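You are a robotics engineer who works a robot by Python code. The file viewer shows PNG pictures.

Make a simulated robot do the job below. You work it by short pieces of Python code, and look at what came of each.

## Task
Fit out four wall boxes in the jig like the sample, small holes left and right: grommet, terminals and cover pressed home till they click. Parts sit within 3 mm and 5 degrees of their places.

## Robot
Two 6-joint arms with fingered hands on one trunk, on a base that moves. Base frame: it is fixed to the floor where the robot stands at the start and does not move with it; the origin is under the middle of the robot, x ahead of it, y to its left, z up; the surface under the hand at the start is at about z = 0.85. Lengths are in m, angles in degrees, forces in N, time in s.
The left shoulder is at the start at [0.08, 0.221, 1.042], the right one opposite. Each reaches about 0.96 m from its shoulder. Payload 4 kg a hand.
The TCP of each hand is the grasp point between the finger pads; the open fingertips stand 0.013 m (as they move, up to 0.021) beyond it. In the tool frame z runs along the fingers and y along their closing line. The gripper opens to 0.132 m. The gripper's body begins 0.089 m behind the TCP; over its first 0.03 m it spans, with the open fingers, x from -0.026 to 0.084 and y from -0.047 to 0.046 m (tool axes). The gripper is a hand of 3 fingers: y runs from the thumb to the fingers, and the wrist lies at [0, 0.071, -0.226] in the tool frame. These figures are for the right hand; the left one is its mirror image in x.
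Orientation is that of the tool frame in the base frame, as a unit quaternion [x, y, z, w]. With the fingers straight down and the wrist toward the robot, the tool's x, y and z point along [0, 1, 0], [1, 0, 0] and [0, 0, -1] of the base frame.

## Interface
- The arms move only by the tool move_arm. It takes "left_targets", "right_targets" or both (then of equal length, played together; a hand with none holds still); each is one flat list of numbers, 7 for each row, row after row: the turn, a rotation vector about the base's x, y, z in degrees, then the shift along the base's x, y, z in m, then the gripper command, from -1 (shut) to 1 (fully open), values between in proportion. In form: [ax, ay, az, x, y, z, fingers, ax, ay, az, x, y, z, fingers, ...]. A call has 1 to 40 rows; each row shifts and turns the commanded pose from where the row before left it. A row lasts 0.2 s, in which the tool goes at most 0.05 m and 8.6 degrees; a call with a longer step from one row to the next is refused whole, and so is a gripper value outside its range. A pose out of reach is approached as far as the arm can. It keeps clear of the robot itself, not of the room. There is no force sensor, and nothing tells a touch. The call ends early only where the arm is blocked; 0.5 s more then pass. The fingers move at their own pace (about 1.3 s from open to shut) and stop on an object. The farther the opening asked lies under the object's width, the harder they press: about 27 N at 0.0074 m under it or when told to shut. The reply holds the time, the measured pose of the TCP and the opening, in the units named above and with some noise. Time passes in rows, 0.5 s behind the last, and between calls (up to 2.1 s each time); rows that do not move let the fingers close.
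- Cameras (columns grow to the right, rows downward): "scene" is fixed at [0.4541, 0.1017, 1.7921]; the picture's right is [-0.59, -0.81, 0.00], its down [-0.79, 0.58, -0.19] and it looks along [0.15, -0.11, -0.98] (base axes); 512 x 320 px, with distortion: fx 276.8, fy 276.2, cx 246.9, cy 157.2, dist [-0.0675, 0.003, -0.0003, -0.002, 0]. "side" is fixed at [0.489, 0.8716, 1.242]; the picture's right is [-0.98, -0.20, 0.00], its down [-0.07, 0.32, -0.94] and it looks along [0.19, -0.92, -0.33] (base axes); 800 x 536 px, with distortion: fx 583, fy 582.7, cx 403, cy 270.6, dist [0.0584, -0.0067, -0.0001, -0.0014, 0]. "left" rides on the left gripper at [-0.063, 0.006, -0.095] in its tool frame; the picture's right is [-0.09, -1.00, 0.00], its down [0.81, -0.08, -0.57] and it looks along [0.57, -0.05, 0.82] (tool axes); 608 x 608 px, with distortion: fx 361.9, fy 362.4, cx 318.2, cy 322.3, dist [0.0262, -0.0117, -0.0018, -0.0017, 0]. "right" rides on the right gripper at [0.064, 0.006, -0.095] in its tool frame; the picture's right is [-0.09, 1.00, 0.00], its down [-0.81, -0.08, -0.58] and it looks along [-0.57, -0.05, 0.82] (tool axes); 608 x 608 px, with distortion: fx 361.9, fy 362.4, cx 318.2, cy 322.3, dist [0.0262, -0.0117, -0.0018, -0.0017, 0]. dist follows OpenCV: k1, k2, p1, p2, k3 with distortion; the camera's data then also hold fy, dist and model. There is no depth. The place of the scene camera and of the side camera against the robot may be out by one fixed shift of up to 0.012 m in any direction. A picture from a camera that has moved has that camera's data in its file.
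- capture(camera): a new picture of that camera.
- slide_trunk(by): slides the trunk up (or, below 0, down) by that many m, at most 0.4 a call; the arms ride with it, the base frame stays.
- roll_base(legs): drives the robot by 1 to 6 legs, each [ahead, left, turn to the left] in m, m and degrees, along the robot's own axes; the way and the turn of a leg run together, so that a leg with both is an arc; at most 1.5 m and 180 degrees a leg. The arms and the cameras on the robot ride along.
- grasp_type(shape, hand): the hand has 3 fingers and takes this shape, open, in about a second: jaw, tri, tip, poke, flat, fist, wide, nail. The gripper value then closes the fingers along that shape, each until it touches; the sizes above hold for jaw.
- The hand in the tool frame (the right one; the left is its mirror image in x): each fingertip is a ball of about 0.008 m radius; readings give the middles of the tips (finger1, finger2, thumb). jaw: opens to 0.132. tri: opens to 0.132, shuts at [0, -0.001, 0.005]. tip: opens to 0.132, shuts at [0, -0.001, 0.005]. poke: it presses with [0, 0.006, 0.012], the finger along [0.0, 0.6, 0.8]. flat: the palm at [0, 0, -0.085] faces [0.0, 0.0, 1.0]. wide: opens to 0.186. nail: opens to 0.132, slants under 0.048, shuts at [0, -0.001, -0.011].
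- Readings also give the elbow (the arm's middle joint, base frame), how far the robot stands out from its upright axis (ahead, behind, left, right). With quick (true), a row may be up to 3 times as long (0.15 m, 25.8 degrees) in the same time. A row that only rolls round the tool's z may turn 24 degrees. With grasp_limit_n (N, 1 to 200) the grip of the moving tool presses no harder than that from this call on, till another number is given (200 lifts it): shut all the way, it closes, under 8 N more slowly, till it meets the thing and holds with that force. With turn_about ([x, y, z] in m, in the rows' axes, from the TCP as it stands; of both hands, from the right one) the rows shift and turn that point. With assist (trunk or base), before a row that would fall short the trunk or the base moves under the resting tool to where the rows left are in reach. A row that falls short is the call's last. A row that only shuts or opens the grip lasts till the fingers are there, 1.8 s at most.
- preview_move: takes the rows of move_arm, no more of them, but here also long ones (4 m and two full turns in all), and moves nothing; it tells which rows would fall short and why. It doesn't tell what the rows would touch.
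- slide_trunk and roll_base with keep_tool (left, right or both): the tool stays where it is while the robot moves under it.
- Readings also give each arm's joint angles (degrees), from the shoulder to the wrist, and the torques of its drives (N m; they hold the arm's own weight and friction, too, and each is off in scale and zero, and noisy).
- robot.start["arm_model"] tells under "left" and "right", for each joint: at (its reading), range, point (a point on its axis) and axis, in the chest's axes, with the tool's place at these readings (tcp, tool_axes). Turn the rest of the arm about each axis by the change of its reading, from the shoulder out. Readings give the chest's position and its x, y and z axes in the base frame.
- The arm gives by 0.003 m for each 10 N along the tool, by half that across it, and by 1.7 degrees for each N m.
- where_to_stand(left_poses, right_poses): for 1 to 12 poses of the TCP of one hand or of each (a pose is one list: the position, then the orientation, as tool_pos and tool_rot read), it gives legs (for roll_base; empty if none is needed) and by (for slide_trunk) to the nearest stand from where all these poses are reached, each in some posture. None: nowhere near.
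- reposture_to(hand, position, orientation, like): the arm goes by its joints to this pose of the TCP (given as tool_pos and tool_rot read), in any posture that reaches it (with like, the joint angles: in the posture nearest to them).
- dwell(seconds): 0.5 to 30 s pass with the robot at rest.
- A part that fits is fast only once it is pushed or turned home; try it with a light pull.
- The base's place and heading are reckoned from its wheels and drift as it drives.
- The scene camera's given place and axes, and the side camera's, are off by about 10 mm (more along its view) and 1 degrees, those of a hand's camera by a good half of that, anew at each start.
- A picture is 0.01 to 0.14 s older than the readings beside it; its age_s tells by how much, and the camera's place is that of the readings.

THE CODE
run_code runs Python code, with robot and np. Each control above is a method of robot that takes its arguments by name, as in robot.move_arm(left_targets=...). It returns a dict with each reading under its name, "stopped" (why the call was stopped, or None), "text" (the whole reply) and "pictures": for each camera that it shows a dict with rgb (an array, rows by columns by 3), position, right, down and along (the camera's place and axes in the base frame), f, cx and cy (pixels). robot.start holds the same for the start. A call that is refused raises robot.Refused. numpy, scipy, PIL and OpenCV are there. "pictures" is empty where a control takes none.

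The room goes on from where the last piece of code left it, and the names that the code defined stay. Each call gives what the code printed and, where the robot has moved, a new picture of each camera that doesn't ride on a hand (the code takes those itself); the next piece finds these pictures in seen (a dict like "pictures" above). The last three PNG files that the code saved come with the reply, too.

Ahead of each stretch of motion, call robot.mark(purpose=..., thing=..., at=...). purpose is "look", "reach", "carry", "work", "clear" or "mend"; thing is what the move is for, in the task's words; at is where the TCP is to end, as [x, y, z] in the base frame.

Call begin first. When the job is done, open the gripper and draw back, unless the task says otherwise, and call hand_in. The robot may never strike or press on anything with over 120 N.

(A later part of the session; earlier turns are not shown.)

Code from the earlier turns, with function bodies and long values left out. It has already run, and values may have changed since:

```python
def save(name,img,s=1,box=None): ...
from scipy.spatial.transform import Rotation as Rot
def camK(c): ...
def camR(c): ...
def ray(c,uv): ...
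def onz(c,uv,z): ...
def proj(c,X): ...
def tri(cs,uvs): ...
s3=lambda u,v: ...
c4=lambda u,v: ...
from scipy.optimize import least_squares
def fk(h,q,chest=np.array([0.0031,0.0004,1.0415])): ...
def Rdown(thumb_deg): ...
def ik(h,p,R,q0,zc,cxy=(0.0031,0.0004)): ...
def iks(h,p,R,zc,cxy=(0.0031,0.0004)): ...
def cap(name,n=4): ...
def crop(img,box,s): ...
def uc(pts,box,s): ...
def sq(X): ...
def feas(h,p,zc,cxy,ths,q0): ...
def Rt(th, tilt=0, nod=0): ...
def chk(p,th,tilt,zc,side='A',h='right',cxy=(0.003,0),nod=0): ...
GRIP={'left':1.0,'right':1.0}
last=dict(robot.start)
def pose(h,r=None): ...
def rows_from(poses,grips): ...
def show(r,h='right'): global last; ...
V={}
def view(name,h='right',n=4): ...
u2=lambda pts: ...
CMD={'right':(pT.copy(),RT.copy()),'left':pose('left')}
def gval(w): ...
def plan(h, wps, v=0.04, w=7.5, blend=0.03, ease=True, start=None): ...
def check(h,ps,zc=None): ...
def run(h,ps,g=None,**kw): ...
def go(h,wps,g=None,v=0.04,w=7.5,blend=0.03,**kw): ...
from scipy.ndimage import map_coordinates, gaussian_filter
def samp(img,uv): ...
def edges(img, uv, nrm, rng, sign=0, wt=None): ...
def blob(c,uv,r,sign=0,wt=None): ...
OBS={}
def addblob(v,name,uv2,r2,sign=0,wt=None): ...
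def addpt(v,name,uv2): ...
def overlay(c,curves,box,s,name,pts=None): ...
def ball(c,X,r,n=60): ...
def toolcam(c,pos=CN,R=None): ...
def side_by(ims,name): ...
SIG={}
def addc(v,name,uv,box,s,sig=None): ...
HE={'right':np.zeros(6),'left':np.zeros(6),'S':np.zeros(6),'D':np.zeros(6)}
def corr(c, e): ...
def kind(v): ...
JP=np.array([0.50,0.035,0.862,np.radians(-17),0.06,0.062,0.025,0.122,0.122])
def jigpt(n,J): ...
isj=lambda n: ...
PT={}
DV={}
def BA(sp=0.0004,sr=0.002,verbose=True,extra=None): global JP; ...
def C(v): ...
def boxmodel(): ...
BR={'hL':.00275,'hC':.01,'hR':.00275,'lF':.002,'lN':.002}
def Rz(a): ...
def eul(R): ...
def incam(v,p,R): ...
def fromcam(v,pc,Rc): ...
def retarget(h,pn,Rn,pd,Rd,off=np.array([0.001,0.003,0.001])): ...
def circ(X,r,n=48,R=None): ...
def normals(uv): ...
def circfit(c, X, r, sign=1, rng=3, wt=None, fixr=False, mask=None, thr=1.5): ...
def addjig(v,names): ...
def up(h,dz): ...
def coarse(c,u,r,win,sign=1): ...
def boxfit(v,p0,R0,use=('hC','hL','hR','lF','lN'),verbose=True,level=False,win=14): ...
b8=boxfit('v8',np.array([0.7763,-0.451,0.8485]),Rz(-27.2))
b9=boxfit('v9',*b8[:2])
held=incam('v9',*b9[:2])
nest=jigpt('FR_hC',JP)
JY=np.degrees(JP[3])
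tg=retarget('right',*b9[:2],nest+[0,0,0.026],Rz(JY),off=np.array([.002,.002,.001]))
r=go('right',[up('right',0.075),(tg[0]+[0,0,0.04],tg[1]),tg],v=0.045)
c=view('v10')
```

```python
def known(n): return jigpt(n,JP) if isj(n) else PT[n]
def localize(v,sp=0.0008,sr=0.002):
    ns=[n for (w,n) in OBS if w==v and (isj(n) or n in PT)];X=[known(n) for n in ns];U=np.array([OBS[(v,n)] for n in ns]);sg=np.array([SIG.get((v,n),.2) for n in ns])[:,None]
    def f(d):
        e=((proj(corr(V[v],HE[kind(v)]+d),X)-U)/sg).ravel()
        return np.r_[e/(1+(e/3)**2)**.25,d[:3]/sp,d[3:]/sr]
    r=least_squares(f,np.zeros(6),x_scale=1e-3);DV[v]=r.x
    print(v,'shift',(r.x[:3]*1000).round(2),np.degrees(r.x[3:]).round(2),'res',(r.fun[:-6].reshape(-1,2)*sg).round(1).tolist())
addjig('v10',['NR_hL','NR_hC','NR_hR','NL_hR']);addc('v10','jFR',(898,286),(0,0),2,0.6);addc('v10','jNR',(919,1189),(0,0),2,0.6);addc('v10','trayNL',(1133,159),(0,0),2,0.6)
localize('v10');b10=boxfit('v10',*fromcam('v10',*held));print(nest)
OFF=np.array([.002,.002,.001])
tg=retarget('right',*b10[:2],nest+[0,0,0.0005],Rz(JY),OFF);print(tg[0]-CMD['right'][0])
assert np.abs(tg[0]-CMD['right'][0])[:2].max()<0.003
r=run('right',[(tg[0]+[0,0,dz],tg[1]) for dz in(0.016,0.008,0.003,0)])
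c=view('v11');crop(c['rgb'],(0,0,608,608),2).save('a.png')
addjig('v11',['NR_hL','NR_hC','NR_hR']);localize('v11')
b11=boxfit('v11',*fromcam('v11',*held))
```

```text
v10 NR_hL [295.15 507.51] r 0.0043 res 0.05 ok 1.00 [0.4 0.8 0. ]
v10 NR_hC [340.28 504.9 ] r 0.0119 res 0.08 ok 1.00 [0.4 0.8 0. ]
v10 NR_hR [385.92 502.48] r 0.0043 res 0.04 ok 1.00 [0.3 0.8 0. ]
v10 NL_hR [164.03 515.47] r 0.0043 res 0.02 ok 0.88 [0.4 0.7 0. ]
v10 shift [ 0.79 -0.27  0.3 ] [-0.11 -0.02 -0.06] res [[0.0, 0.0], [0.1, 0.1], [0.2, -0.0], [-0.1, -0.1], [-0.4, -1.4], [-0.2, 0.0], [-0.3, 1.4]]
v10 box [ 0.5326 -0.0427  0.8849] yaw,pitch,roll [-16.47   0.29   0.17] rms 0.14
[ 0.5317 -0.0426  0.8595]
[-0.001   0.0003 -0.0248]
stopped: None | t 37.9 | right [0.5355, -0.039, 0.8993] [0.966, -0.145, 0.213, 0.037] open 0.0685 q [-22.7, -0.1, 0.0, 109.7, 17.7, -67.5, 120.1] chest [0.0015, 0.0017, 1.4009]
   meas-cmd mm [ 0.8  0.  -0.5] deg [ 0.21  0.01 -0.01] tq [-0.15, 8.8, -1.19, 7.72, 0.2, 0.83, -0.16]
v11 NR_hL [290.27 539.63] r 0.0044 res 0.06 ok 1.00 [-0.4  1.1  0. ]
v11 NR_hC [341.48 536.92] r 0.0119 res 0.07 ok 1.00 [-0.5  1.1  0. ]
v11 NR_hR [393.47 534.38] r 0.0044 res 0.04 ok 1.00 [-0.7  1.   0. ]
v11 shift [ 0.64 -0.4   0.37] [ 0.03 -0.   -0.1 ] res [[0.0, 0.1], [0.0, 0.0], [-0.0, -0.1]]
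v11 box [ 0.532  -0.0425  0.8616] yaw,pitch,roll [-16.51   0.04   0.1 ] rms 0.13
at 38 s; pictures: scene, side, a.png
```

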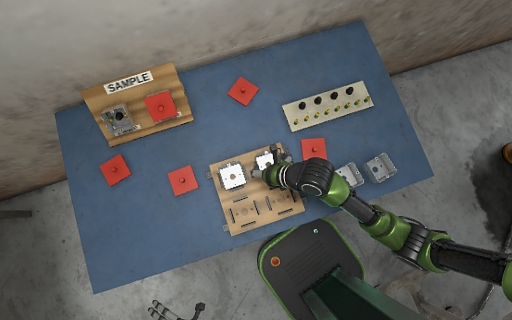

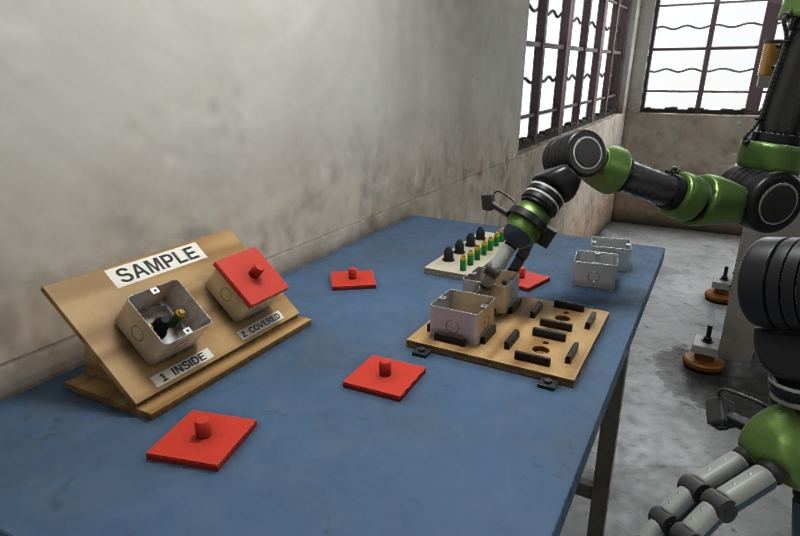

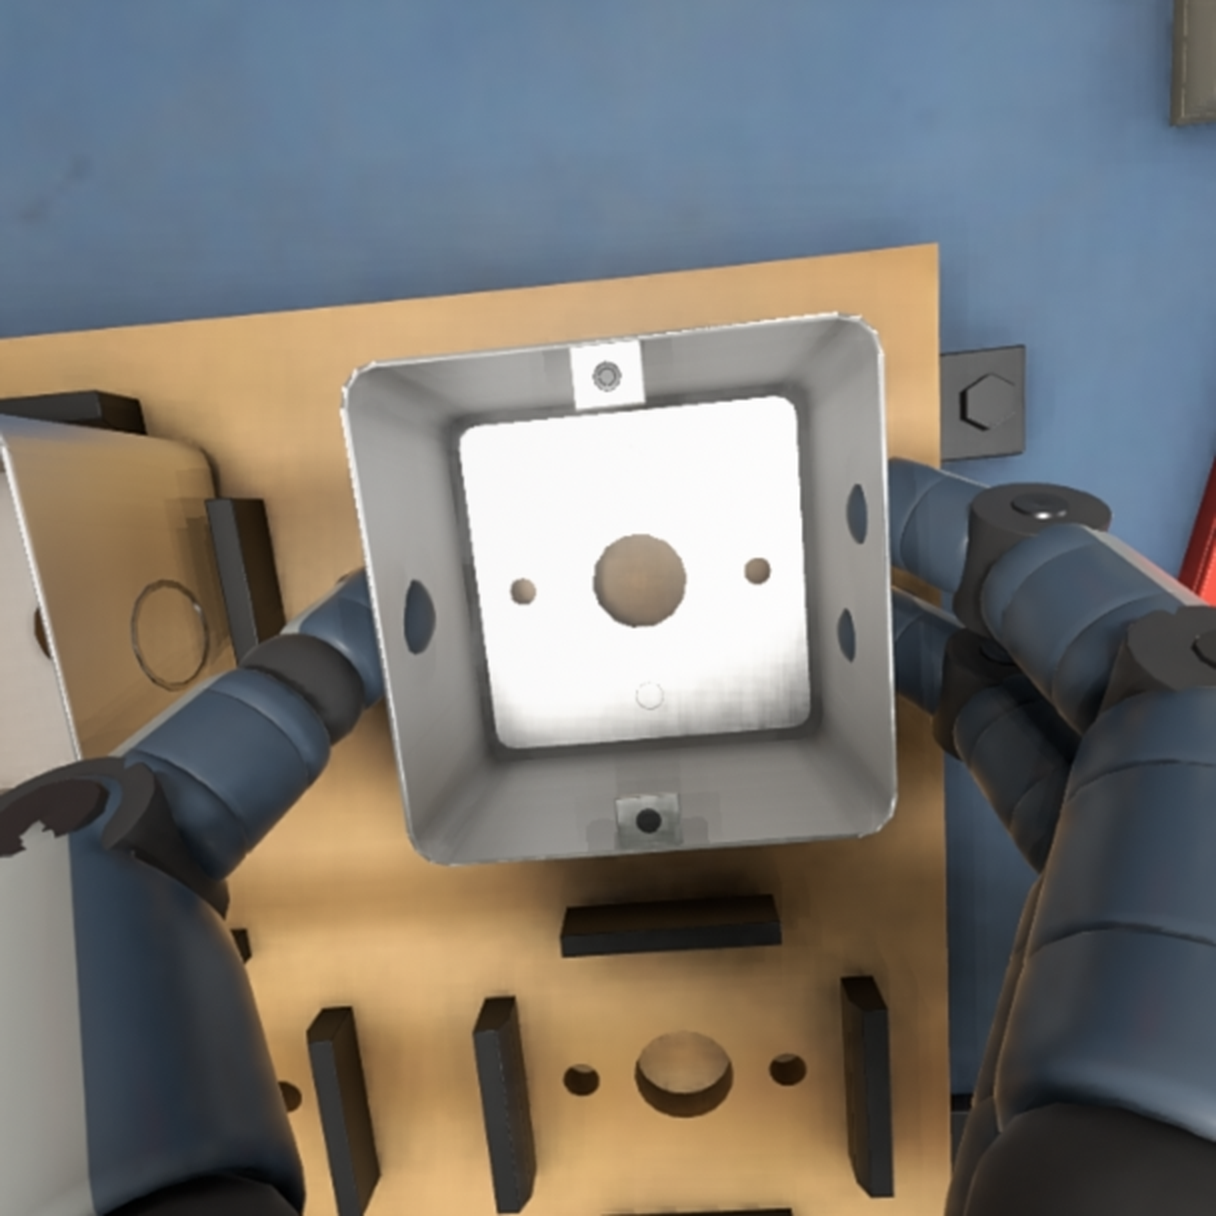

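```python
for zc in(1.44,1.47,1.50):
    for tilt in(15,25,35):
        print(zc,tilt,'b4',chk((0.309,-0.3305,0.887),83.6,tilt,zc,'B'),'|',chk((0.315,-0.32,0.955),80,tilt,zc,'B'),'|',chk((0.35,-0.22,0.965),75,tilt,zc,'B'),'| NL',chk((0.455,0.113,0.90),73.4,tilt,zc,'B'))
    for tilt in(0,-15,-25):
        print(zc,tilt,'b3',chk((0.3495,-0.221,0.887),-99,tilt,zc),'|',chk((0.35,-0.22,0.955),-95,tilt,zc),'| NR',chk((0.42,-0.006,0.90),-16.6,tilt,zc))
```

```text
1.44 15 b4 ok [47, -22, 123, 42, -114, 57] el 1.08 | NO0.006 [43, -23, 134, 45, -115, 71] el 1.08 | ok [15, -26, 138, 40, -96, 95] el 1.09 | NL ok [-44, 5, 99, 10, -63, 144] el 1.07
1.44 25 b4 ok [53, -27, 123, 46, -109, 45] el 1.09 | ok [50, -27, 135, 49, -112, 59] el 1.09 | ok [15, -33, 140, 40, -84, 85] el 1.11 | NL ok [-48, 2, 100, -1, -57, 146] el 1.07
1.44 35 b4 ok [61, -30, 122, 50, -107, 31] el 1.10 | ok [57, -32, 135, 53, -108, 45] el 1.10 | ok [15, -40, 140, 43, -71, 73] el 1.13 | NL ok [-53, 0, 100, -14, -50, 150] el 1.07
1.44 0 b3 NO0.001 [-14, -14, 118, -41, -115, -81] el 1.07 | NO0.020 [-13, -15, 130, -43, -115, -92] el 1.07 | NR ok [-41, -3, 109, -33, -84, -126] el 1.06
1.44 -15 b3 ok [-20, -22, 123, -43, -106, -66] el 1.08 | ok [-19, -21, 134, -46, -111, -78] el 1.08 | NR ok [-35, -10, 115, -24, -70, -122] el 1.06
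1.44 -25 b3 ok [-25, -28, 124, -46, -99, -54] el 1.09 | ok [-24, -28, 135, -48, -104, -66] el 1.09 | NR ok [-31, -15, 117, -17, -59, -121] el 1.07
1.47 15 b4 ok [47, -22, 118, 41, -110, 54] el 1.11 | ok [44, -23, 130, 45, -114, 67] el 1.11 | ok [15, -27, 134, 40, -92, 91] el 1.12 | NL ok [-44, 4, 95, 10, -58, 143] el 1.10
1.47 25 b4 ok [53, -26, 118, 44, -106, 41] el 1.12 | ok [50, -28, 131, 47, -108, 54] el 1.12 | ok [15, -34, 135, 41, -80, 81] el 1.14 | NL ok [-48, 2, 96, -1, -52, 146] el 1.10
1.47 35 b4 ok [61, -29, 117, 49, -104, 27] el 1.12 | ok [57, -33, 130, 52, -105, 40] el 1.13 | ok [15, -40, 135, 44, -67, 69] el 1.16 | NL ok [-53, 0, 95, -15, -45, 152] el 1.10
1.47 0 b3 ok [-14, -14, 113, -39, -112, -78] el 1.10 | NO0.009 [-14, -15, 124, -42, -115, -89] el 1.10 | NR ok [-41, -3, 105, -33, -79, -123] el 1.09
1.47 -15 b3 ok [-20, -23, 118, -42, -102, -63] el 1.11 | ok [-19, -22, 129, -44, -107, -74] el 1.11 | NR ok [-35, -11, 111, -25, -66, -119] el 1.09
1.47 -25 b3 ok [-25, -27, 119, -46, -96, -50] el 1.12 | ok [-24, -28, 131, -47, -100, -62] el 1.12 | NR ok [-31, -15, 112, -18, -55, -119] el 1.10
1.5 15 b4 ok [47, -22, 113, 40, -106, 50] el 1.14 | ok [44, -23, 125, 43, -110, 63] el 1.14 | ok [15, -28, 129, 40, -88, 88] el 1.15 | NL ok [-44, 4, 90, 11, -53, 141] el 1.13
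1.5 25 b4 ok [54, -26, 113, 44, -102, 38] el 1.15 | ok [50, -28, 126, 46, -105, 50] el 1.15 | ok [15, -34, 131, 41, -76, 78] el 1.17 | NL ok [-48, 2, 91, -1, -47, 146] el 1.13
1.5 35 b4 ok [61, -29, 111, 48, -101, 24] el 1.15 | ok [57, -32, 125, 51, -101, 36] el 1.16 | ok [15, -40, 130, 46, -64, 66] el 1.19 | NL ok [-53, 0, 89, -17, -40, 154] el 1.13
1.5 0 b3 ok [-14, -14, 108, -38, -108, -74] el 1.13 | ok [-15, -14, 119, -42, -114, -85] el 1.13 | NR ok [-41, -4, 100, -34, -75, -120] el 1.12
1.5 -15 b3 ok [-20, -22, 113, -42, -98, -59] el 1.14 | ok [-19, -23, 125, -43, -104, -70] el 1.14 | NR ok [-35, -11, 106, -26, -61, -117] el 1.12
1.5 -25 b3 ok [-25, -27, 114, -46, -93, -47] el 1.15 | ok [-24, -29, 126, -46, -97, -58] el 1.15 | NR ok [-31, -15, 107, -19, -50, -117] el 1.13
at 38 s; pictures: none, as the robot has not moved
```

```python
robot.mark(purpose='clear',thing='second wall box',at=up('right',0.06)[0].tolist())
r=run('right',[CMD['right']],g=gval(0.090))
z0=r['chest position'][2]
r=robot.slide_trunk(by=0.06);show(r)
for h in CMD: CMD[h]=(CMD[h][0]+[0,0,0.06],CMD[h][1])
print(pose('right')[0]-CMD['right'][0])
def preview(h,ps,g=None):
    print(robot.preview_move(**{h+'_targets':rows_from([CMD[h]]+ps,[GRIP[h] if g is None else g]*len(ps))})['text'])
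ps=plan('right',[((0.33,-0.30,0.955),Rt(82,25)),((0.3085,-0.3305,0.93),Rt(83.6,25))],v=0.045);check('right',ps)
preview('right',ps+[(np.array([0.3085,-0.3305,0.887]),Rt(83.6,25))])
```

```text
stopped: None | t 39.2 | right [0.5353, -0.0396, 0.8971] [0.966, -0.145, 0.212, 0.037] open 0.0908 q [-22.6, -0.1, 0.0, 109.5, 17.8, -67.4, 120.0] chest [0.0013, 0.0017, 1.4009]
   meas-cmd mm [ 0.6 -0.6 -2.7] deg [ 0.23  0.12 -0.01] tq [-0.11, 8.25, -1.67, 7.3, 0.16, 0.6, -0.1]
stopped: None | t 40.5 | right [0.535, -0.0385, 0.9588] [0.966, -0.145, 0.212, 0.037] open 0.0913 q [-22.6, -0.2, 0.0, 109.5, 17.8, -67.4, 120.0] chest [0.0011, 0.001, 1.4617]
[ 0.0003  0.0005 -0.001 ]
ik err 0.0000 min [ -21.  -28.  113.   19. -112.   47.] max [ 54.  -4. 132.  47. -68. 117.]
right hand would fall short: row 7, 8, 9, 10, 11 (row 7: the arm would meet the robot's body; short by 0.042 m and 1.0 degrees; the last pose is in reach with the trunk moved by 0.1 m; with assist the robot looks for a place from which the rows are in reach)
right fingertips at the last pose, as now bent (base frame): [[0.317, -0.385, 0.886], [0.295, -0.383, 0.876], [0.317, -0.278, 0.882]]
at 41 s; pictures: scene, side
```

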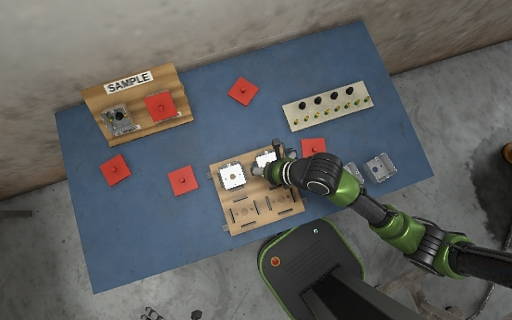

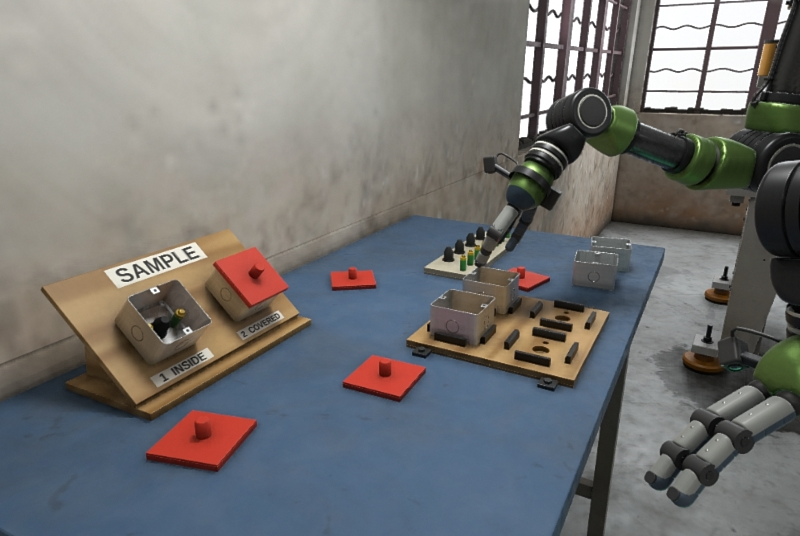

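```python
def pv(h,wps,dz=0):
    ps=[(np.array(p,float)-[0,0,dz],R) for p,R in wps]
    t=robot.preview_move(**{h+'_targets':rows_from([CMD[h]]+ps,[GRIP[h]]*len(ps))})['text'].split('\n')[0]
    return t[:170]
for dz in(0,0.04,0.08,0.11):
    for tilt in(5,10,15,20,25):
        w=[((0.36,-0.22,0.955),Rt(78,tilt)),((0.3085,-0.3305,0.945),Rt(83.6,tilt)),((0.3085,-0.3305,0.887),Rt(83.6,tilt))]
        print(dz,tilt,pv('right',w,dz),'|',chk(w[1][0],83.6,tilt,1.4617+dz,'B'))
```

```text
0 5 right hand would fall short: row 2, 3 (row 2: joint 5 at its end (1 is at the shoulder); short by 0.049 m and 3.0 degrees; the last pose is in reach with the trunk moved  | NO0.024 [39, -20, 128, 39, -115, 72] el 1.10
0 10 right hand would fall short: row 2, 3 (row 2: joint 5 at its end (1 is at the shoulder); short by 0.03 m and 2.0 degrees; another posture of the arm reaches the last pose | NO0.016 [42, -22, 129, 41, -115, 67] el 1.10
0 15 right hand would fall short: row 2, 3 (row 2: the arm would meet the robot's body; short by 0.12 m and 6.0 degrees; another posture of the arm reaches the last pose; with | NO0.008 [46, -23, 129, 43, -115, 62] el 1.10
0 20 right hand would fall short: row 1, 2, 3 (row 1: the arm would meet the robot's body; short by 0.004 m and 0.0 degrees; the last pose is in reach with the trunk moved by  | NO0.002 [50, -24, 129, 45, -115, 56] el 1.10
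0 25 right hand would fall short: row 1, 2, 3 (row 1: the arm would meet the robot's body; short by 0.01 m and 0.0 degrees; the last pose is in reach with the trunk moved by 0 | ok [54, -26, 129, 47, -114, 50] el 1.11
0.04 5 right hand would fall short: row 2 (row 2: joint 5 at its end (1 is at the shoulder); short by 0.018 m and 1.0 degrees; another posture of the arm reaches the last pose;  | NO0.009 [41, -19, 120, 39, -115, 68] el 1.13
0.04 10 every row is in reach | NO0.002 [44, -20, 121, 41, -115, 62] el 1.14
0.04 15 right hand would fall short: row 2, 3 (row 2: the arm would meet the robot's body; short by 0.122 m and 6.0 degrees; another posture of the arm reaches the last pose; wit | ok [47, -22, 122, 42, -113, 57] el 1.14
0.04 20 right hand would fall short: row 1, 2, 3 (row 1: the arm would meet the robot's body; short by 0.005 m and 0.0 degrees; the last pose is in reach with the trunk moved by  | ok [50, -24, 123, 44, -111, 51] el 1.14
0.04 25 right hand would fall short: row 1, 2, 3 (row 1: the arm would meet the robot's body; short by 0.011 m and 0.0 degrees; the last pose is in reach with the trunk moved by  | ok [54, -27, 123, 45, -109, 44] el 1.15
0.08 5 every row is in reach | ok [42, -18, 113, 38, -113, 63] el 1.17
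0.08 10 every row is in reach | ok [44, -20, 115, 39, -111, 58] el 1.18
0.08 15 right hand would fall short: row 2, 3 (row 2: the arm would meet the robot's body; short by 0.122 m and 6.0 degrees; another posture of the arm reaches the last pose; wit | ok [47, -22, 116, 40, -108, 52] el 1.18
0.08 20 right hand would fall short: row 1, 2, 3 (row 1: the arm would meet the robot's body; short by 0.006 m and 0.0 degrees; another posture of the arm reaches the last pose;  | ok [50, -24, 116, 42, -106, 46] el 1.18
0.08 25 right hand would fall short: row 1, 2, 3 (row 1: the arm would meet the robot's body; short by 0.011 m and 0.0 degrees; the last pose is in reach with the trunk moved by  | ok [54, -26, 116, 44, -104, 39] el 1.19
0.11 5 every row is in reach | ok [42, -17, 108, 37, -109, 60] el 1.20
0.11 10 every row is in reach | ok [44, -20, 109, 38, -107, 54] el 1.21
0.11 15 right hand would fall short: row 2, 3 (row 2: the arm would meet the robot's body; short by 0.121 m and 6.0 degrees; another posture of the arm reaches the last pose; wit | ok [47, -22, 110, 39, -104, 49] el 1.21
0.11 20 right hand would fall short: row 1, 2, 3 (row 1: the arm would meet the robot's body; short by 0.004 m and 0.0 degrees; another posture of the arm reaches the last pose;  | ok [50, -24, 111, 41, -102, 42] el 1.21
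0.11 25 right hand would fall short: row 1, 2, 3 (row 1: the arm would meet the robot's body; short by 0.01 m and 0.0 degrees; another posture of the arm reaches the last pose; w | ok [54, -26, 110, 43, -101, 36] el 1.22
at 41 s; pictures: scene, side
```

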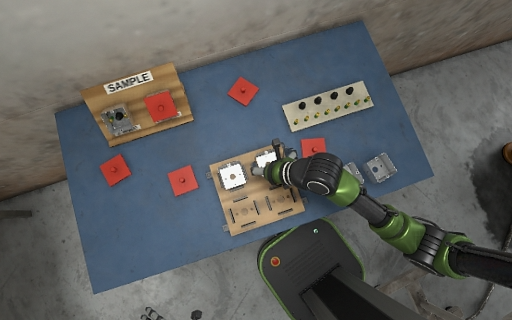

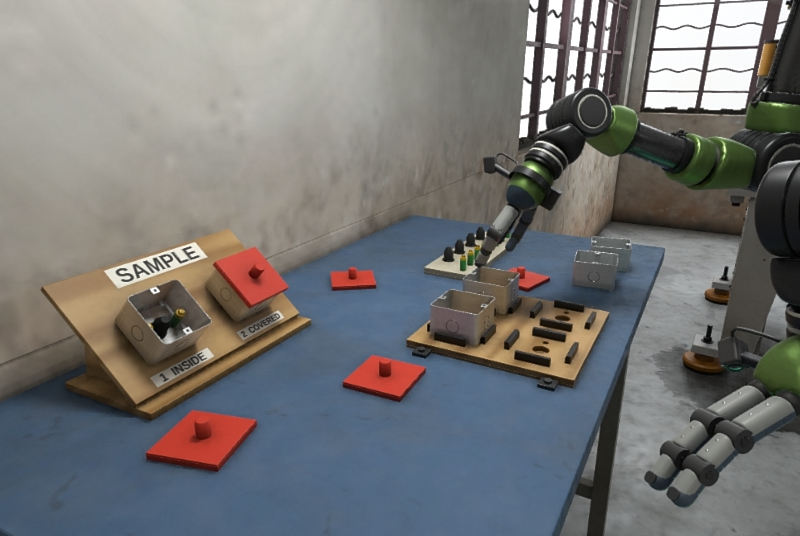

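```python
def tcam(v): return corr(toolcam(V[v]),HE['right'])
def onx(c,uv,x):
    d=ray(c,uv);p=c['position'];return p+d*((x-p[0])/d[:,0])[:,None]
for v,pts in[('v11',[(1041,507),(1225,650)]),('v8',[(1133,508)]),('v2',[(1153,510)]),('v1',[(1180,503),(1240,650)])]:
    print(v,V[v]['read']['right_fingertips'][0],onx(tcam(v),u2(pts),0.022).round(4).tolist())
print('thumb',onx(tcam('v11'),u2([(45,805)]),0.011),onx(tcam('v1'),u2([(65,810)]),0.011))
Dn=cap('side',6)
crop(Dn['rgb'],(630,320,800,520),5).save('a.png')
print(last['left_fingertips'])
```

```text
v11 [0.0121, 0.0428, 0.005] [[0.022, 0.0504, -0.0252], [0.022, 0.0526, -0.0531]]
v8 [0.0117, 0.0604, 0.006] [[0.022, 0.0591, -0.0273]]
v2 [0.0122, 0.0639, 0.0052] [[0.022, 0.0607, -0.0281]]
v1 [0.0114, 0.0743, 0.0048] [[0.022, 0.0641, -0.027], [0.022, 0.0537, -0.0532]]
thumb [[ 0.011  -0.0553 -0.0512]] [[ 0.011  -0.0526 -0.052 ]]
[[-0.0117, 0.0738, 0.005], [0.0124, 0.0739, 0.0051], [-0.0001, -0.0754, 0.0043]]
at 41 s; pictures: a.png
```

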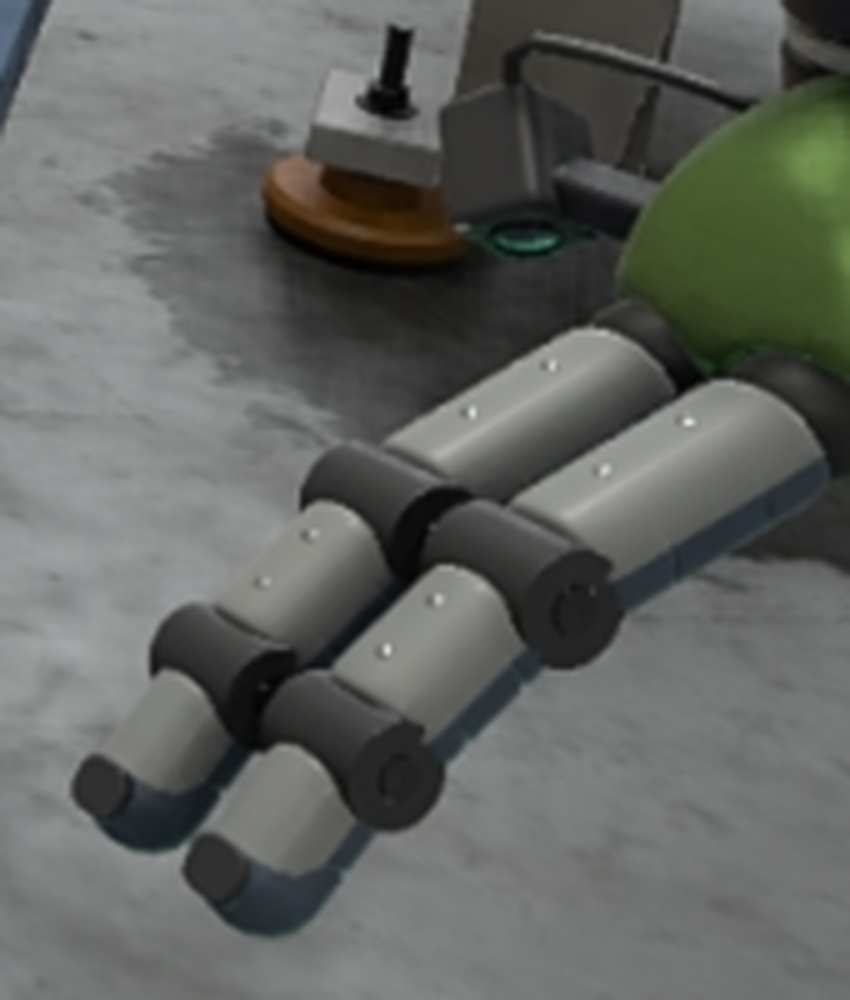

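```python
robot.mark(purpose='reach',thing='third wall box',at=[0.3085,-0.3305,0.887])
r=robot.slide_trunk(by=0.08,keep_tool='right');show(r)
CMD['left']=(CMD['left'][0]+[0,0,0.08],CMD['left'][1])
print(pose('right')[0]-CMD['right'][0],r['left_tool_pos'])
w=[((0.40,-0.21,0.96),Rt(78,10)),((0.3085,-0.3305,0.945),Rt(83.6,8)),((0.3085,-0.3305,0.925),Rt(83.6,8))]
ps=plan('right',w,v=0.045);check('right',ps);preview('right',ps)
t=pv('right',ps)
assert t.startswith('every')
r=run('right',ps,g=gval(0.092))
c=view('v12');crop(c['rgb'],(0,0,608,608),2).save('a.png')
b12=boxfit('v12',np.array([0.3075,-0.3325,0.8485]),Rz(-6.4))
```

```text
stopped: None | t 42.4 | right [0.5355, -0.0385, 0.9584] [0.965, -0.144, 0.215, 0.04] open 0.0913 q [-22.9, -1.5, 0.0, 97.8, 19.6, -54.8, 115.3] chest [0.0018, 0.0004, 1.5399]
[ 0.0008  0.0005 -0.0014] [0.3234, 0.4721, 0.9956]
ik err 0.0000 min [ -20.  -20.  101.   23. -110.   58.] max [ 43.  -4. 116.  41. -58. 113.]
every row is in reach
right fingertips at the last pose, as now bent (base frame): [[0.316, -0.385, 0.92], [0.292, -0.382, 0.917], [0.316, -0.277, 0.92]]
stopped: None | t 44.8 | right [0.3124, -0.3318, 0.9251] [0.996, -0.057, 0.07, 0.001] open 0.0928 q [43.0, -18.4, 0.0, 110.9, 38.2, -109.2, 58.1] chest [0.0007, -0.0005, 1.5391]
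   meas-cmd mm [ 3.9 -1.3  0.1] deg [ 0.34 -0.06 -0.13] tq [-0.98, 2.55, -1.66, 5.99, 0.49, 0.0, -0.06]
v12 box [ 0.3094 -0.332   0.8486] yaw,pitch,roll [-6.33 -0.35  0.1 ] rms 0.11
at 45 s; pictures: scene, side, a.png
```

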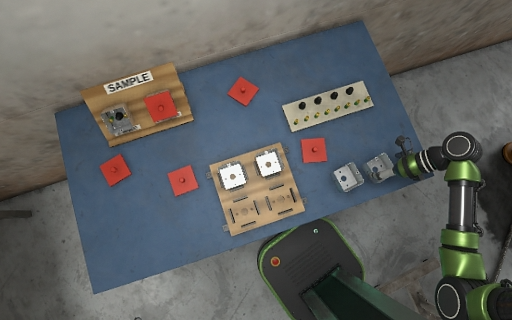

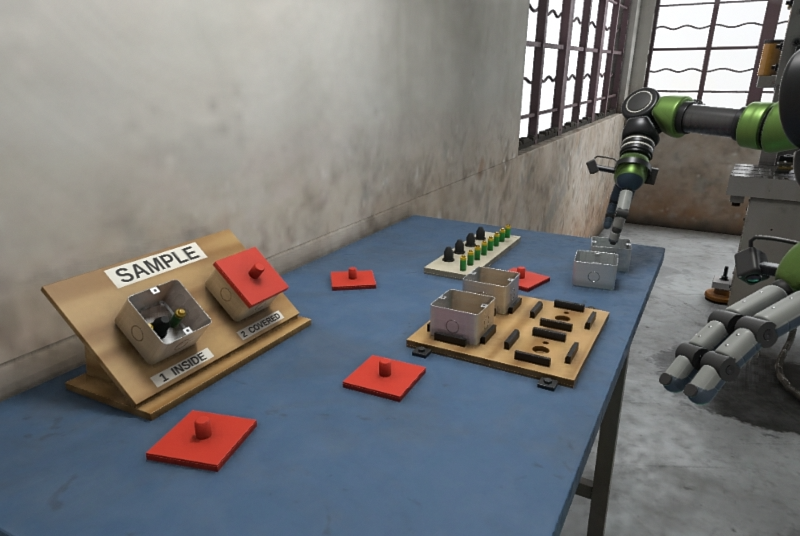

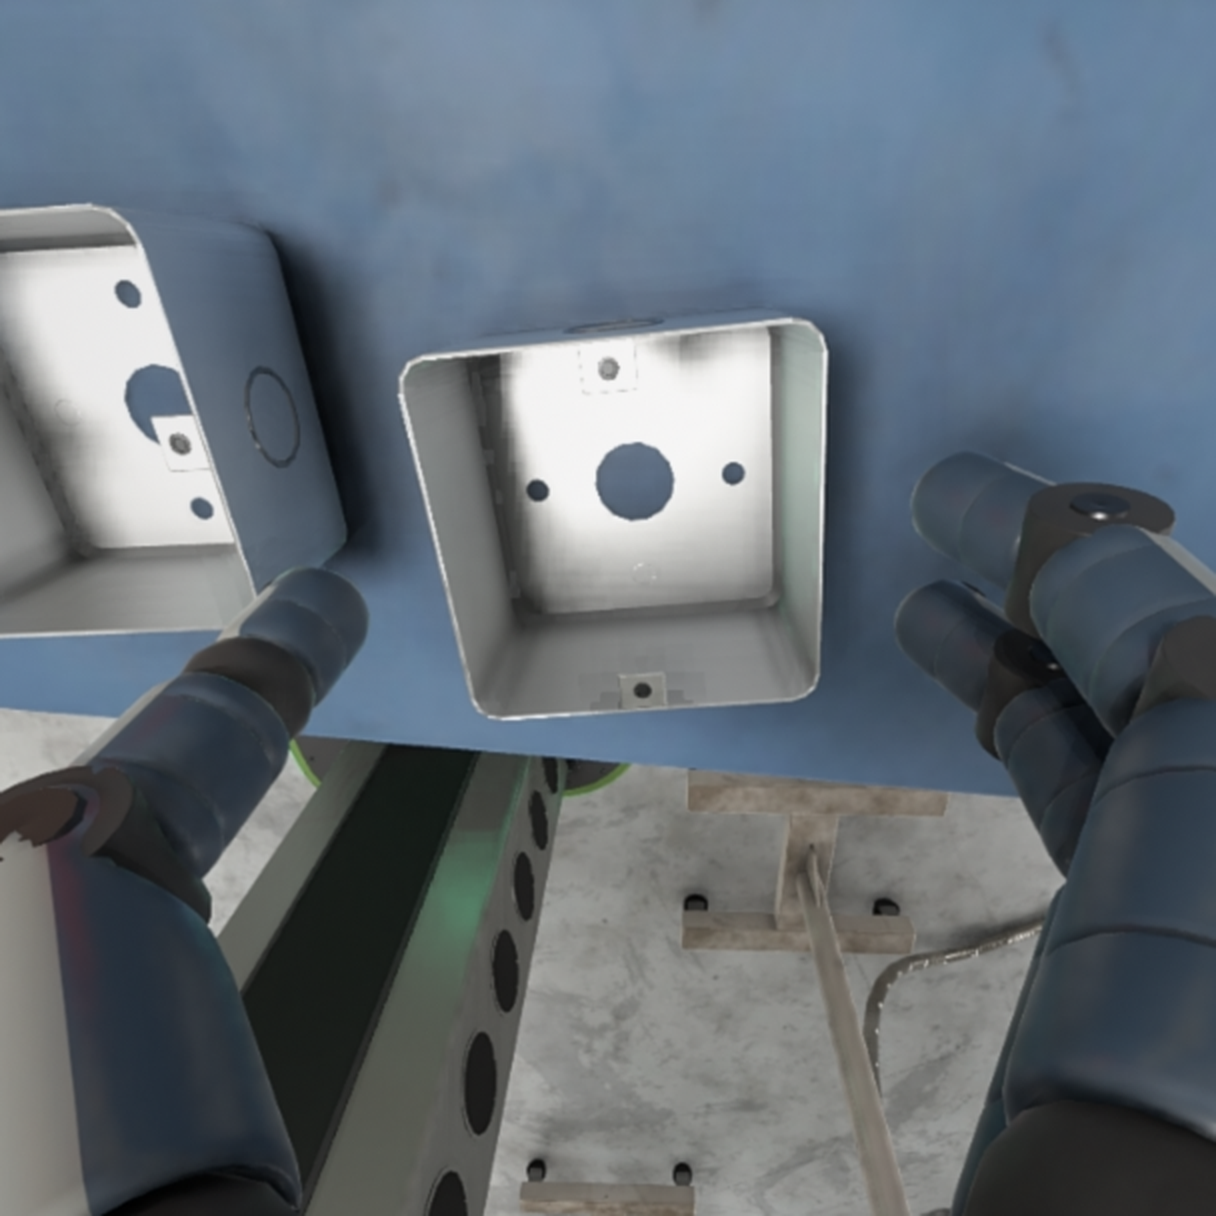

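```python
b3p=boxfit('v12',np.array([0.349,-0.223,0.8485]),Rz(-98.9),use=('hC','hL','hR','lF'),level=True)
print(onz(C('v12'),u2([(127,293),(201,508)]),0.8485))
r=go('right',[((0.3085,-0.3298,0.886),Rt(83.6,8))],v=0.025)
r=run('right',[CMD['right']],g=gval(0.064));print(r['right_fingertips'])
view('v13');b13=boxfit('v13',*b12[:2]);held=incam('v13',*b13[:2])
assert 0.064<r['right_opening']<0.075
nest=jigpt('NL_hC',JP)
off=CMD['right'][0]-pose('right')[0]+OFF
tg=retarget('right',*b13[:2],nest+[0,0,0.026],Rz(JY),off=off);print(tg[0],off)
tg=(tg[0]+(OFF-off)*0.7,tg[1])
w=[(CMD['right'][0]+[0.004,0,0.070],CMD['right'][1]),((0.40,-0.15,0.965),Rt(78,8)),(tg[0]+[0,0,0.025],tg[1]),tg]
ps=plan('right',w,v=0.045,blend=0.02);check('right',ps);print(pv('right',ps));print(np.array([p for p,R in ps]))
crop(V['v13']['rgb'],(0,0,608,608),1.5).save('a.png')
```

```text
poor hC 17.53 20.06 0.31
v12 box [ 0.3491 -0.2233  0.8489] yaw,pitch,roll [-98.58   0.04   0.03] rms 0.20
[[ 0.3741 -0.2266  0.8485]
 [ 0.3243 -0.2192  0.8485]]
ik err 0.0000 min [  43.  -19.  104.   37. -108.   54.] max [  43.  -18.  109.   37. -104.   57.]
stopped: None | t 45.9 | right [0.312, -0.3306, 0.885] [0.996, -0.057, 0.069, 0.002] open 0.0928 q [42.7, -17.8, 0.0, 103.7, 37.0, -103.8, 54.1] chest [0.0007, -0.0005, 1.5391]
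   meas-cmd mm [ 3.5 -0.8 -1. ] deg [ 0.23  0.06 -0.14] tq [-0.44, 1.99, -1.15, 6.26, 0.53, 0.01, -0.11]
stopped: None | t 47.3 | right [0.3117, -0.3304, 0.8846] [0.996, -0.057, 0.069, 0.003] open 0.0686 q [42.7, -17.8, 0.0, 103.6, 36.9, -103.8, 54.1] chest [0.0007, -0.0006, 1.5391]
   meas-cmd mm [ 3.2 -0.6 -1.4] deg [ 0.12  0.07 -0.14] tq [-0.04, 2.62, -1.22, 6.0, 0.72, -0.07, -0.04]
[[0.0123, 0.0432, 0.0047], [-0.0124, 0.0429, 0.005], [0.0002, -0.0426, 0.0041]]
v13 box [ 0.3082 -0.333   0.8493] yaw,pitch,roll [-6.18 -0.31  0.71] rms 0.24
[0.4525 0.1145 0.9222] [-0.0012  0.0026  0.0024]
ik err 0.0000 min [ -41.  -21.   85.   18. -111.   57.] max [ 43.   7. 118.  41. -56. 140.]
every row is in reach
[[ 0.31   -0.3298  0.9121]
 [ 0.3145 -0.325   0.9504]
 [ 0.3313 -0.2912  0.9579]
 [ 0.3503 -0.2521  0.9599]
 [ 0.3693 -0.213   0.9618]
 [ 0.3884 -0.1739  0.9638]
 [ 0.4033 -0.1335  0.9638]
 [ 0.4122 -0.091   0.9608]
 [ 0.4211 -0.0485  0.9578]
 [ 0.4299 -0.006   0.9548]
 [ 0.4387  0.0365  0.9517]
 [ 0.4475  0.079   0.9487]
 [ 0.4544  0.1123  0.9369]
 [ 0.4548  0.114   0.9212]]
at 47 s; pictures: scene, side, a.png
```

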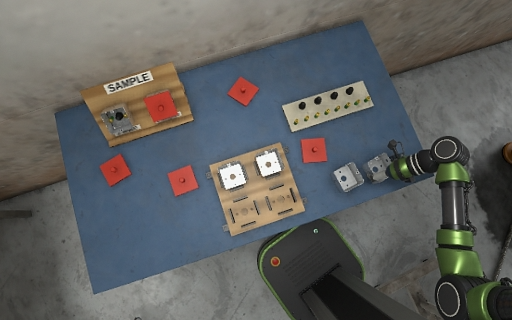

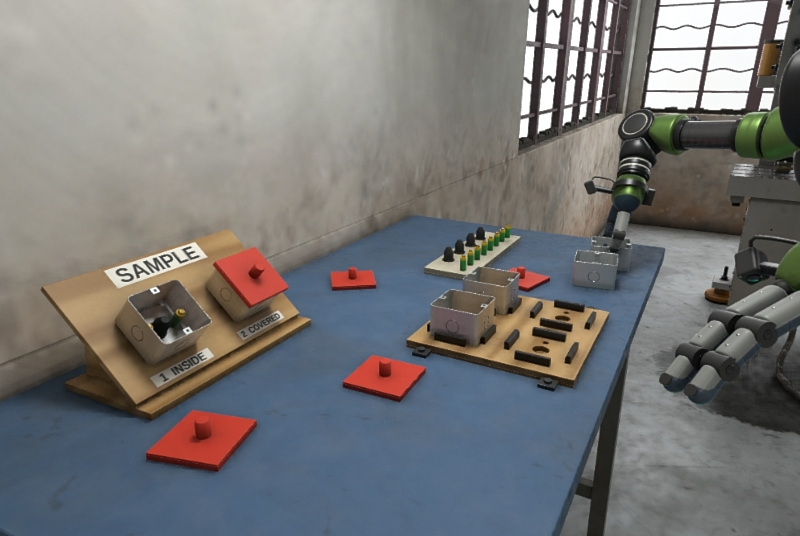

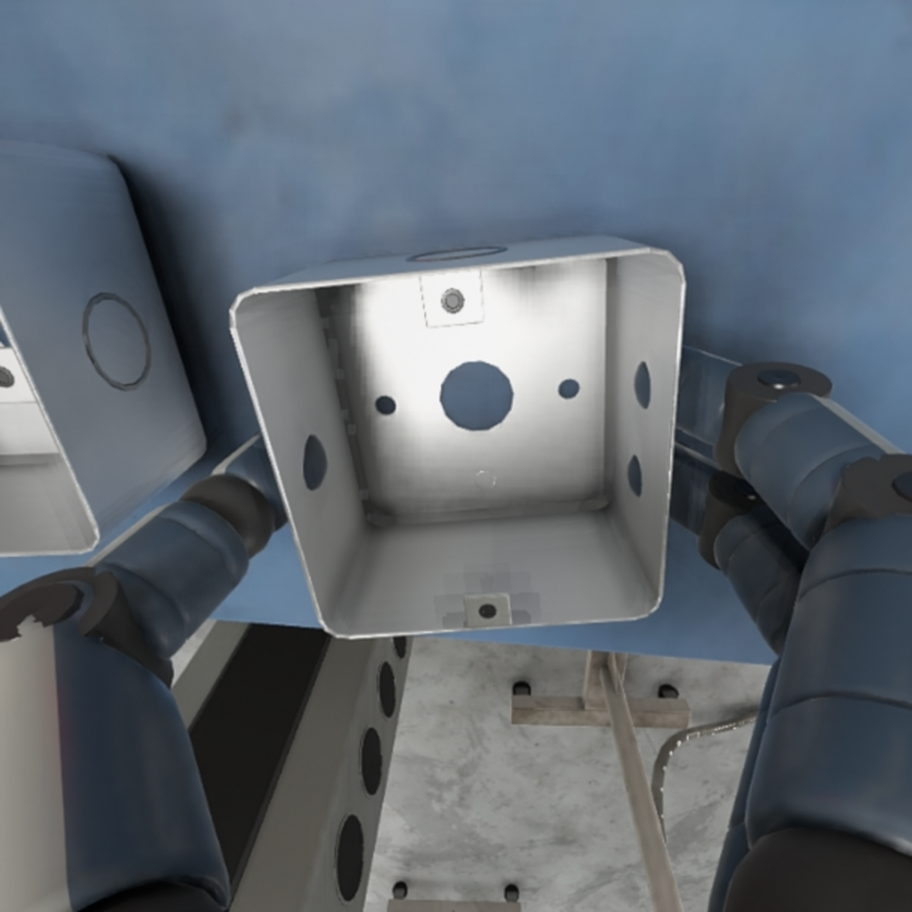

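```python
robot.mark(purpose='carry',thing='third wall box',at=(tg[0]-[0,0,.026]).tolist())
r=run('right',ps)
c=view('v14');crop(c['rgb'],(0,0,608,608),2).save('a.png')
b14=boxfit('v14',*fromcam('v14',*held));print(nest)
```

```text
stopped: None | t 50.7 | right [0.4544, 0.1133, 0.9197] [0.987, -0.145, 0.065, 0.018] open 0.0687 q [-40.5, 7.1, 0.0, 84.8, 17.9, -55.9, 139.1] chest [0.0018, 0.0005, 1.5391]
   meas-cmd mm [-0.4 -0.7 -1.5] deg [-0.23  0.09  0.02] tq [-0.25, 10.71, -1.58, 7.31, 0.33, 0.66, -0.12]
v14 box [0.4527 0.1104 0.8865] yaw,pitch,roll [-16.43   0.4   -0.33] rms 0.24
[0.4518 0.1112 0.8595]
at 51 s; pictures: scene, side, a.png
```

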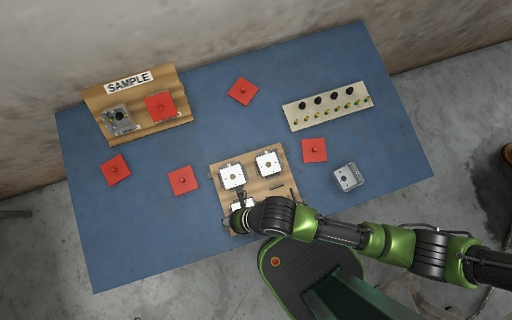

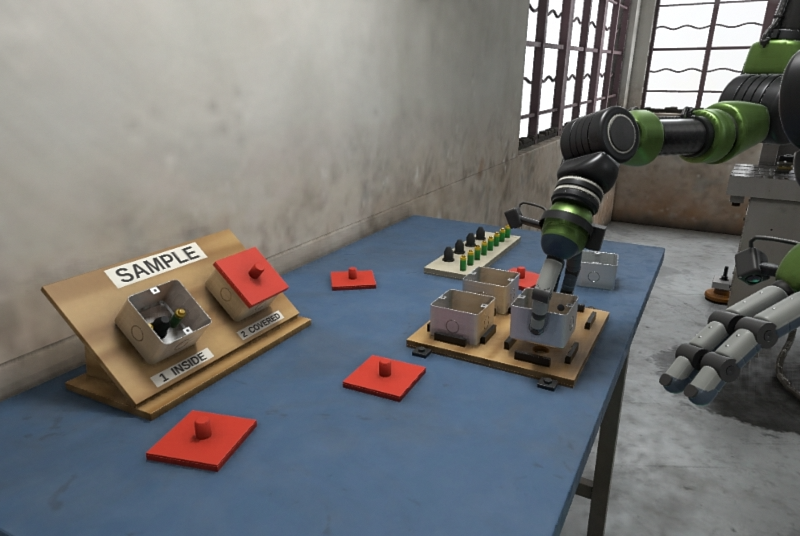

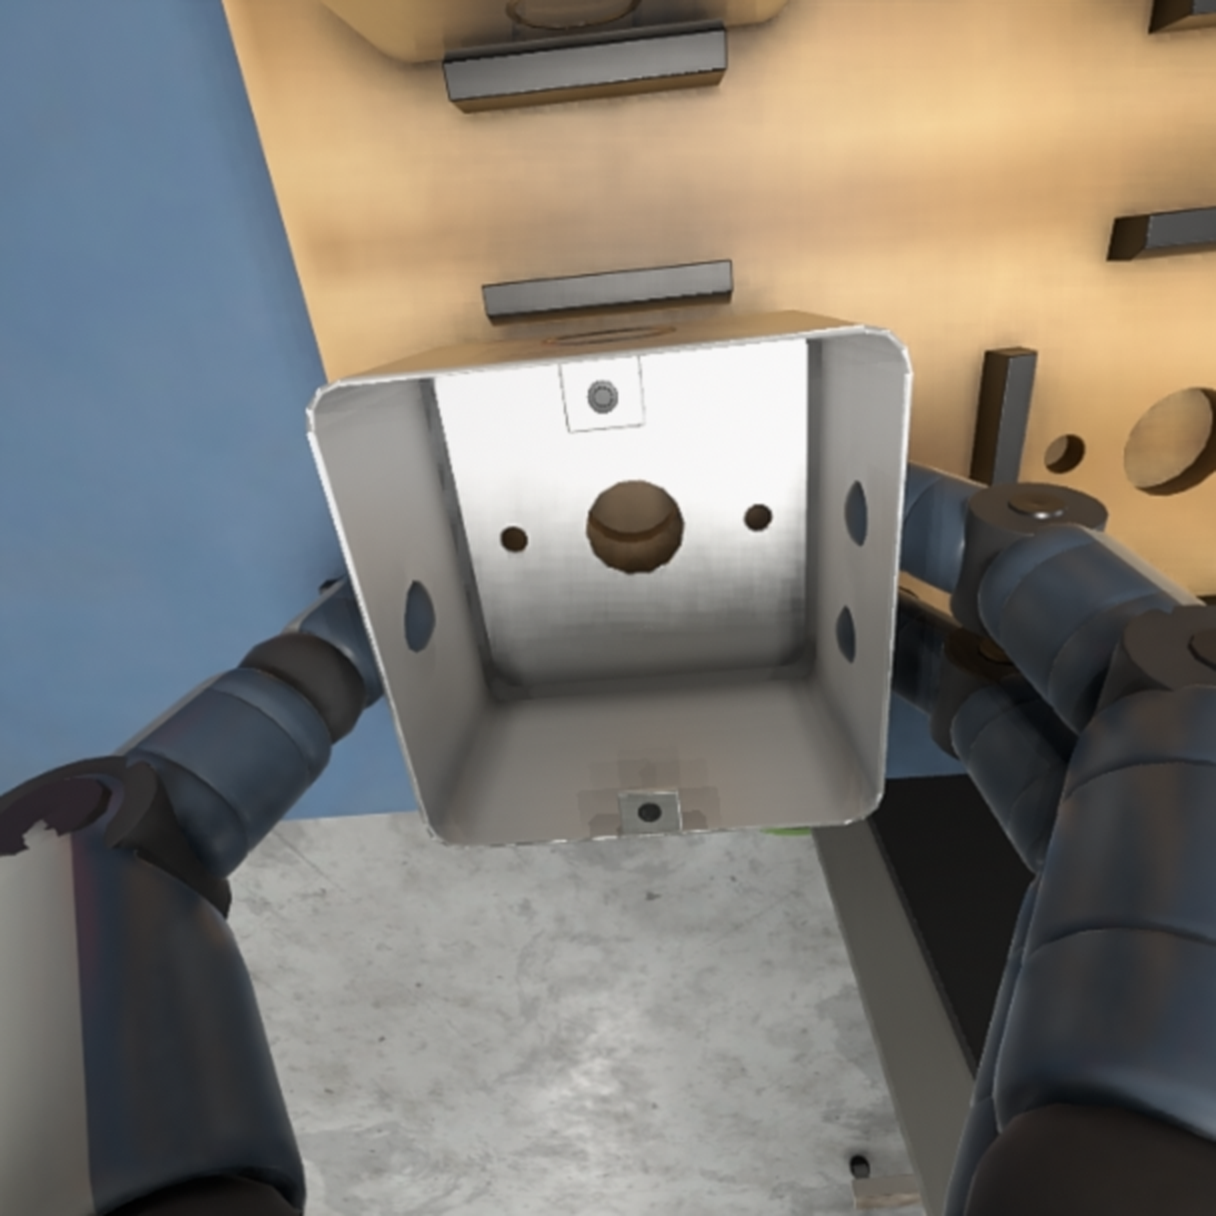

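```python
addjig('v14',['NR_hL','NR_hC']);SIG[('v14','NR_hC')]=0.4
localize('v14');b14=boxfit('v14',*fromcam('v14',*held));print(nest)
tg=retarget('right',*b14[:2],nest+[0,0,0.001],Rz(JY),OFF);print(tg[0]-CMD['right'][0])
assert np.abs(tg[0]-CMD['right'][0])[:2].max()<0.003
r=run('right',[(tg[0]+[0,0,dz],tg[1]) for dz in(0.016,0.008,0.003,0)])
c=view('v15');crop(c['rgb'],(0,0,608,608),2).save('a.png')
b15=boxfit('v15',*fromcam('v15',*held))
```

```text
v14 NR_hL [531.74 226.72] r 0.0044 res 0.05 ok 1.00 [0.5 0.1 0. ]
v14 NR_hC [589.19 221.25] r 0.0120 res 0.10 ok 0.75 [ 0.4 -0.1  0. ]
v14 shift [0.3  0.29 0.28] [-0.02 -0.01  0.01] res [[0.1, 0.0], [-0.3, -0.0]]
v14 box [0.4522 0.1103 0.8864] yaw,pitch,roll [-16.45   0.42  -0.32] rms 0.24
[0.4518 0.1112 0.8595]
[-0.0006  0.0008 -0.0258]
stopped: None | t 51.8 | right [0.4538, 0.1141, 0.8956] [0.987, -0.146, 0.071, 0.015] open 0.0687 q [-40.8, 7.4, 0.0, 80.3, 18.6, -51.1, 137.6] chest [0.0017, 0.0008, 1.5392]
   meas-cmd mm [-0.4 -0.7  0.2] deg [-0.17 -0.14  0.08] tq [0.2, 10.34, -1.23, 5.96, 0.31, 0.64, -0.09]
v15 box [0.4534 0.1124 0.8621] yaw,pitch,roll [-16.39  -0.33   0.13] rms 0.23
at 52 s; pictures: scene, side, a.png
```

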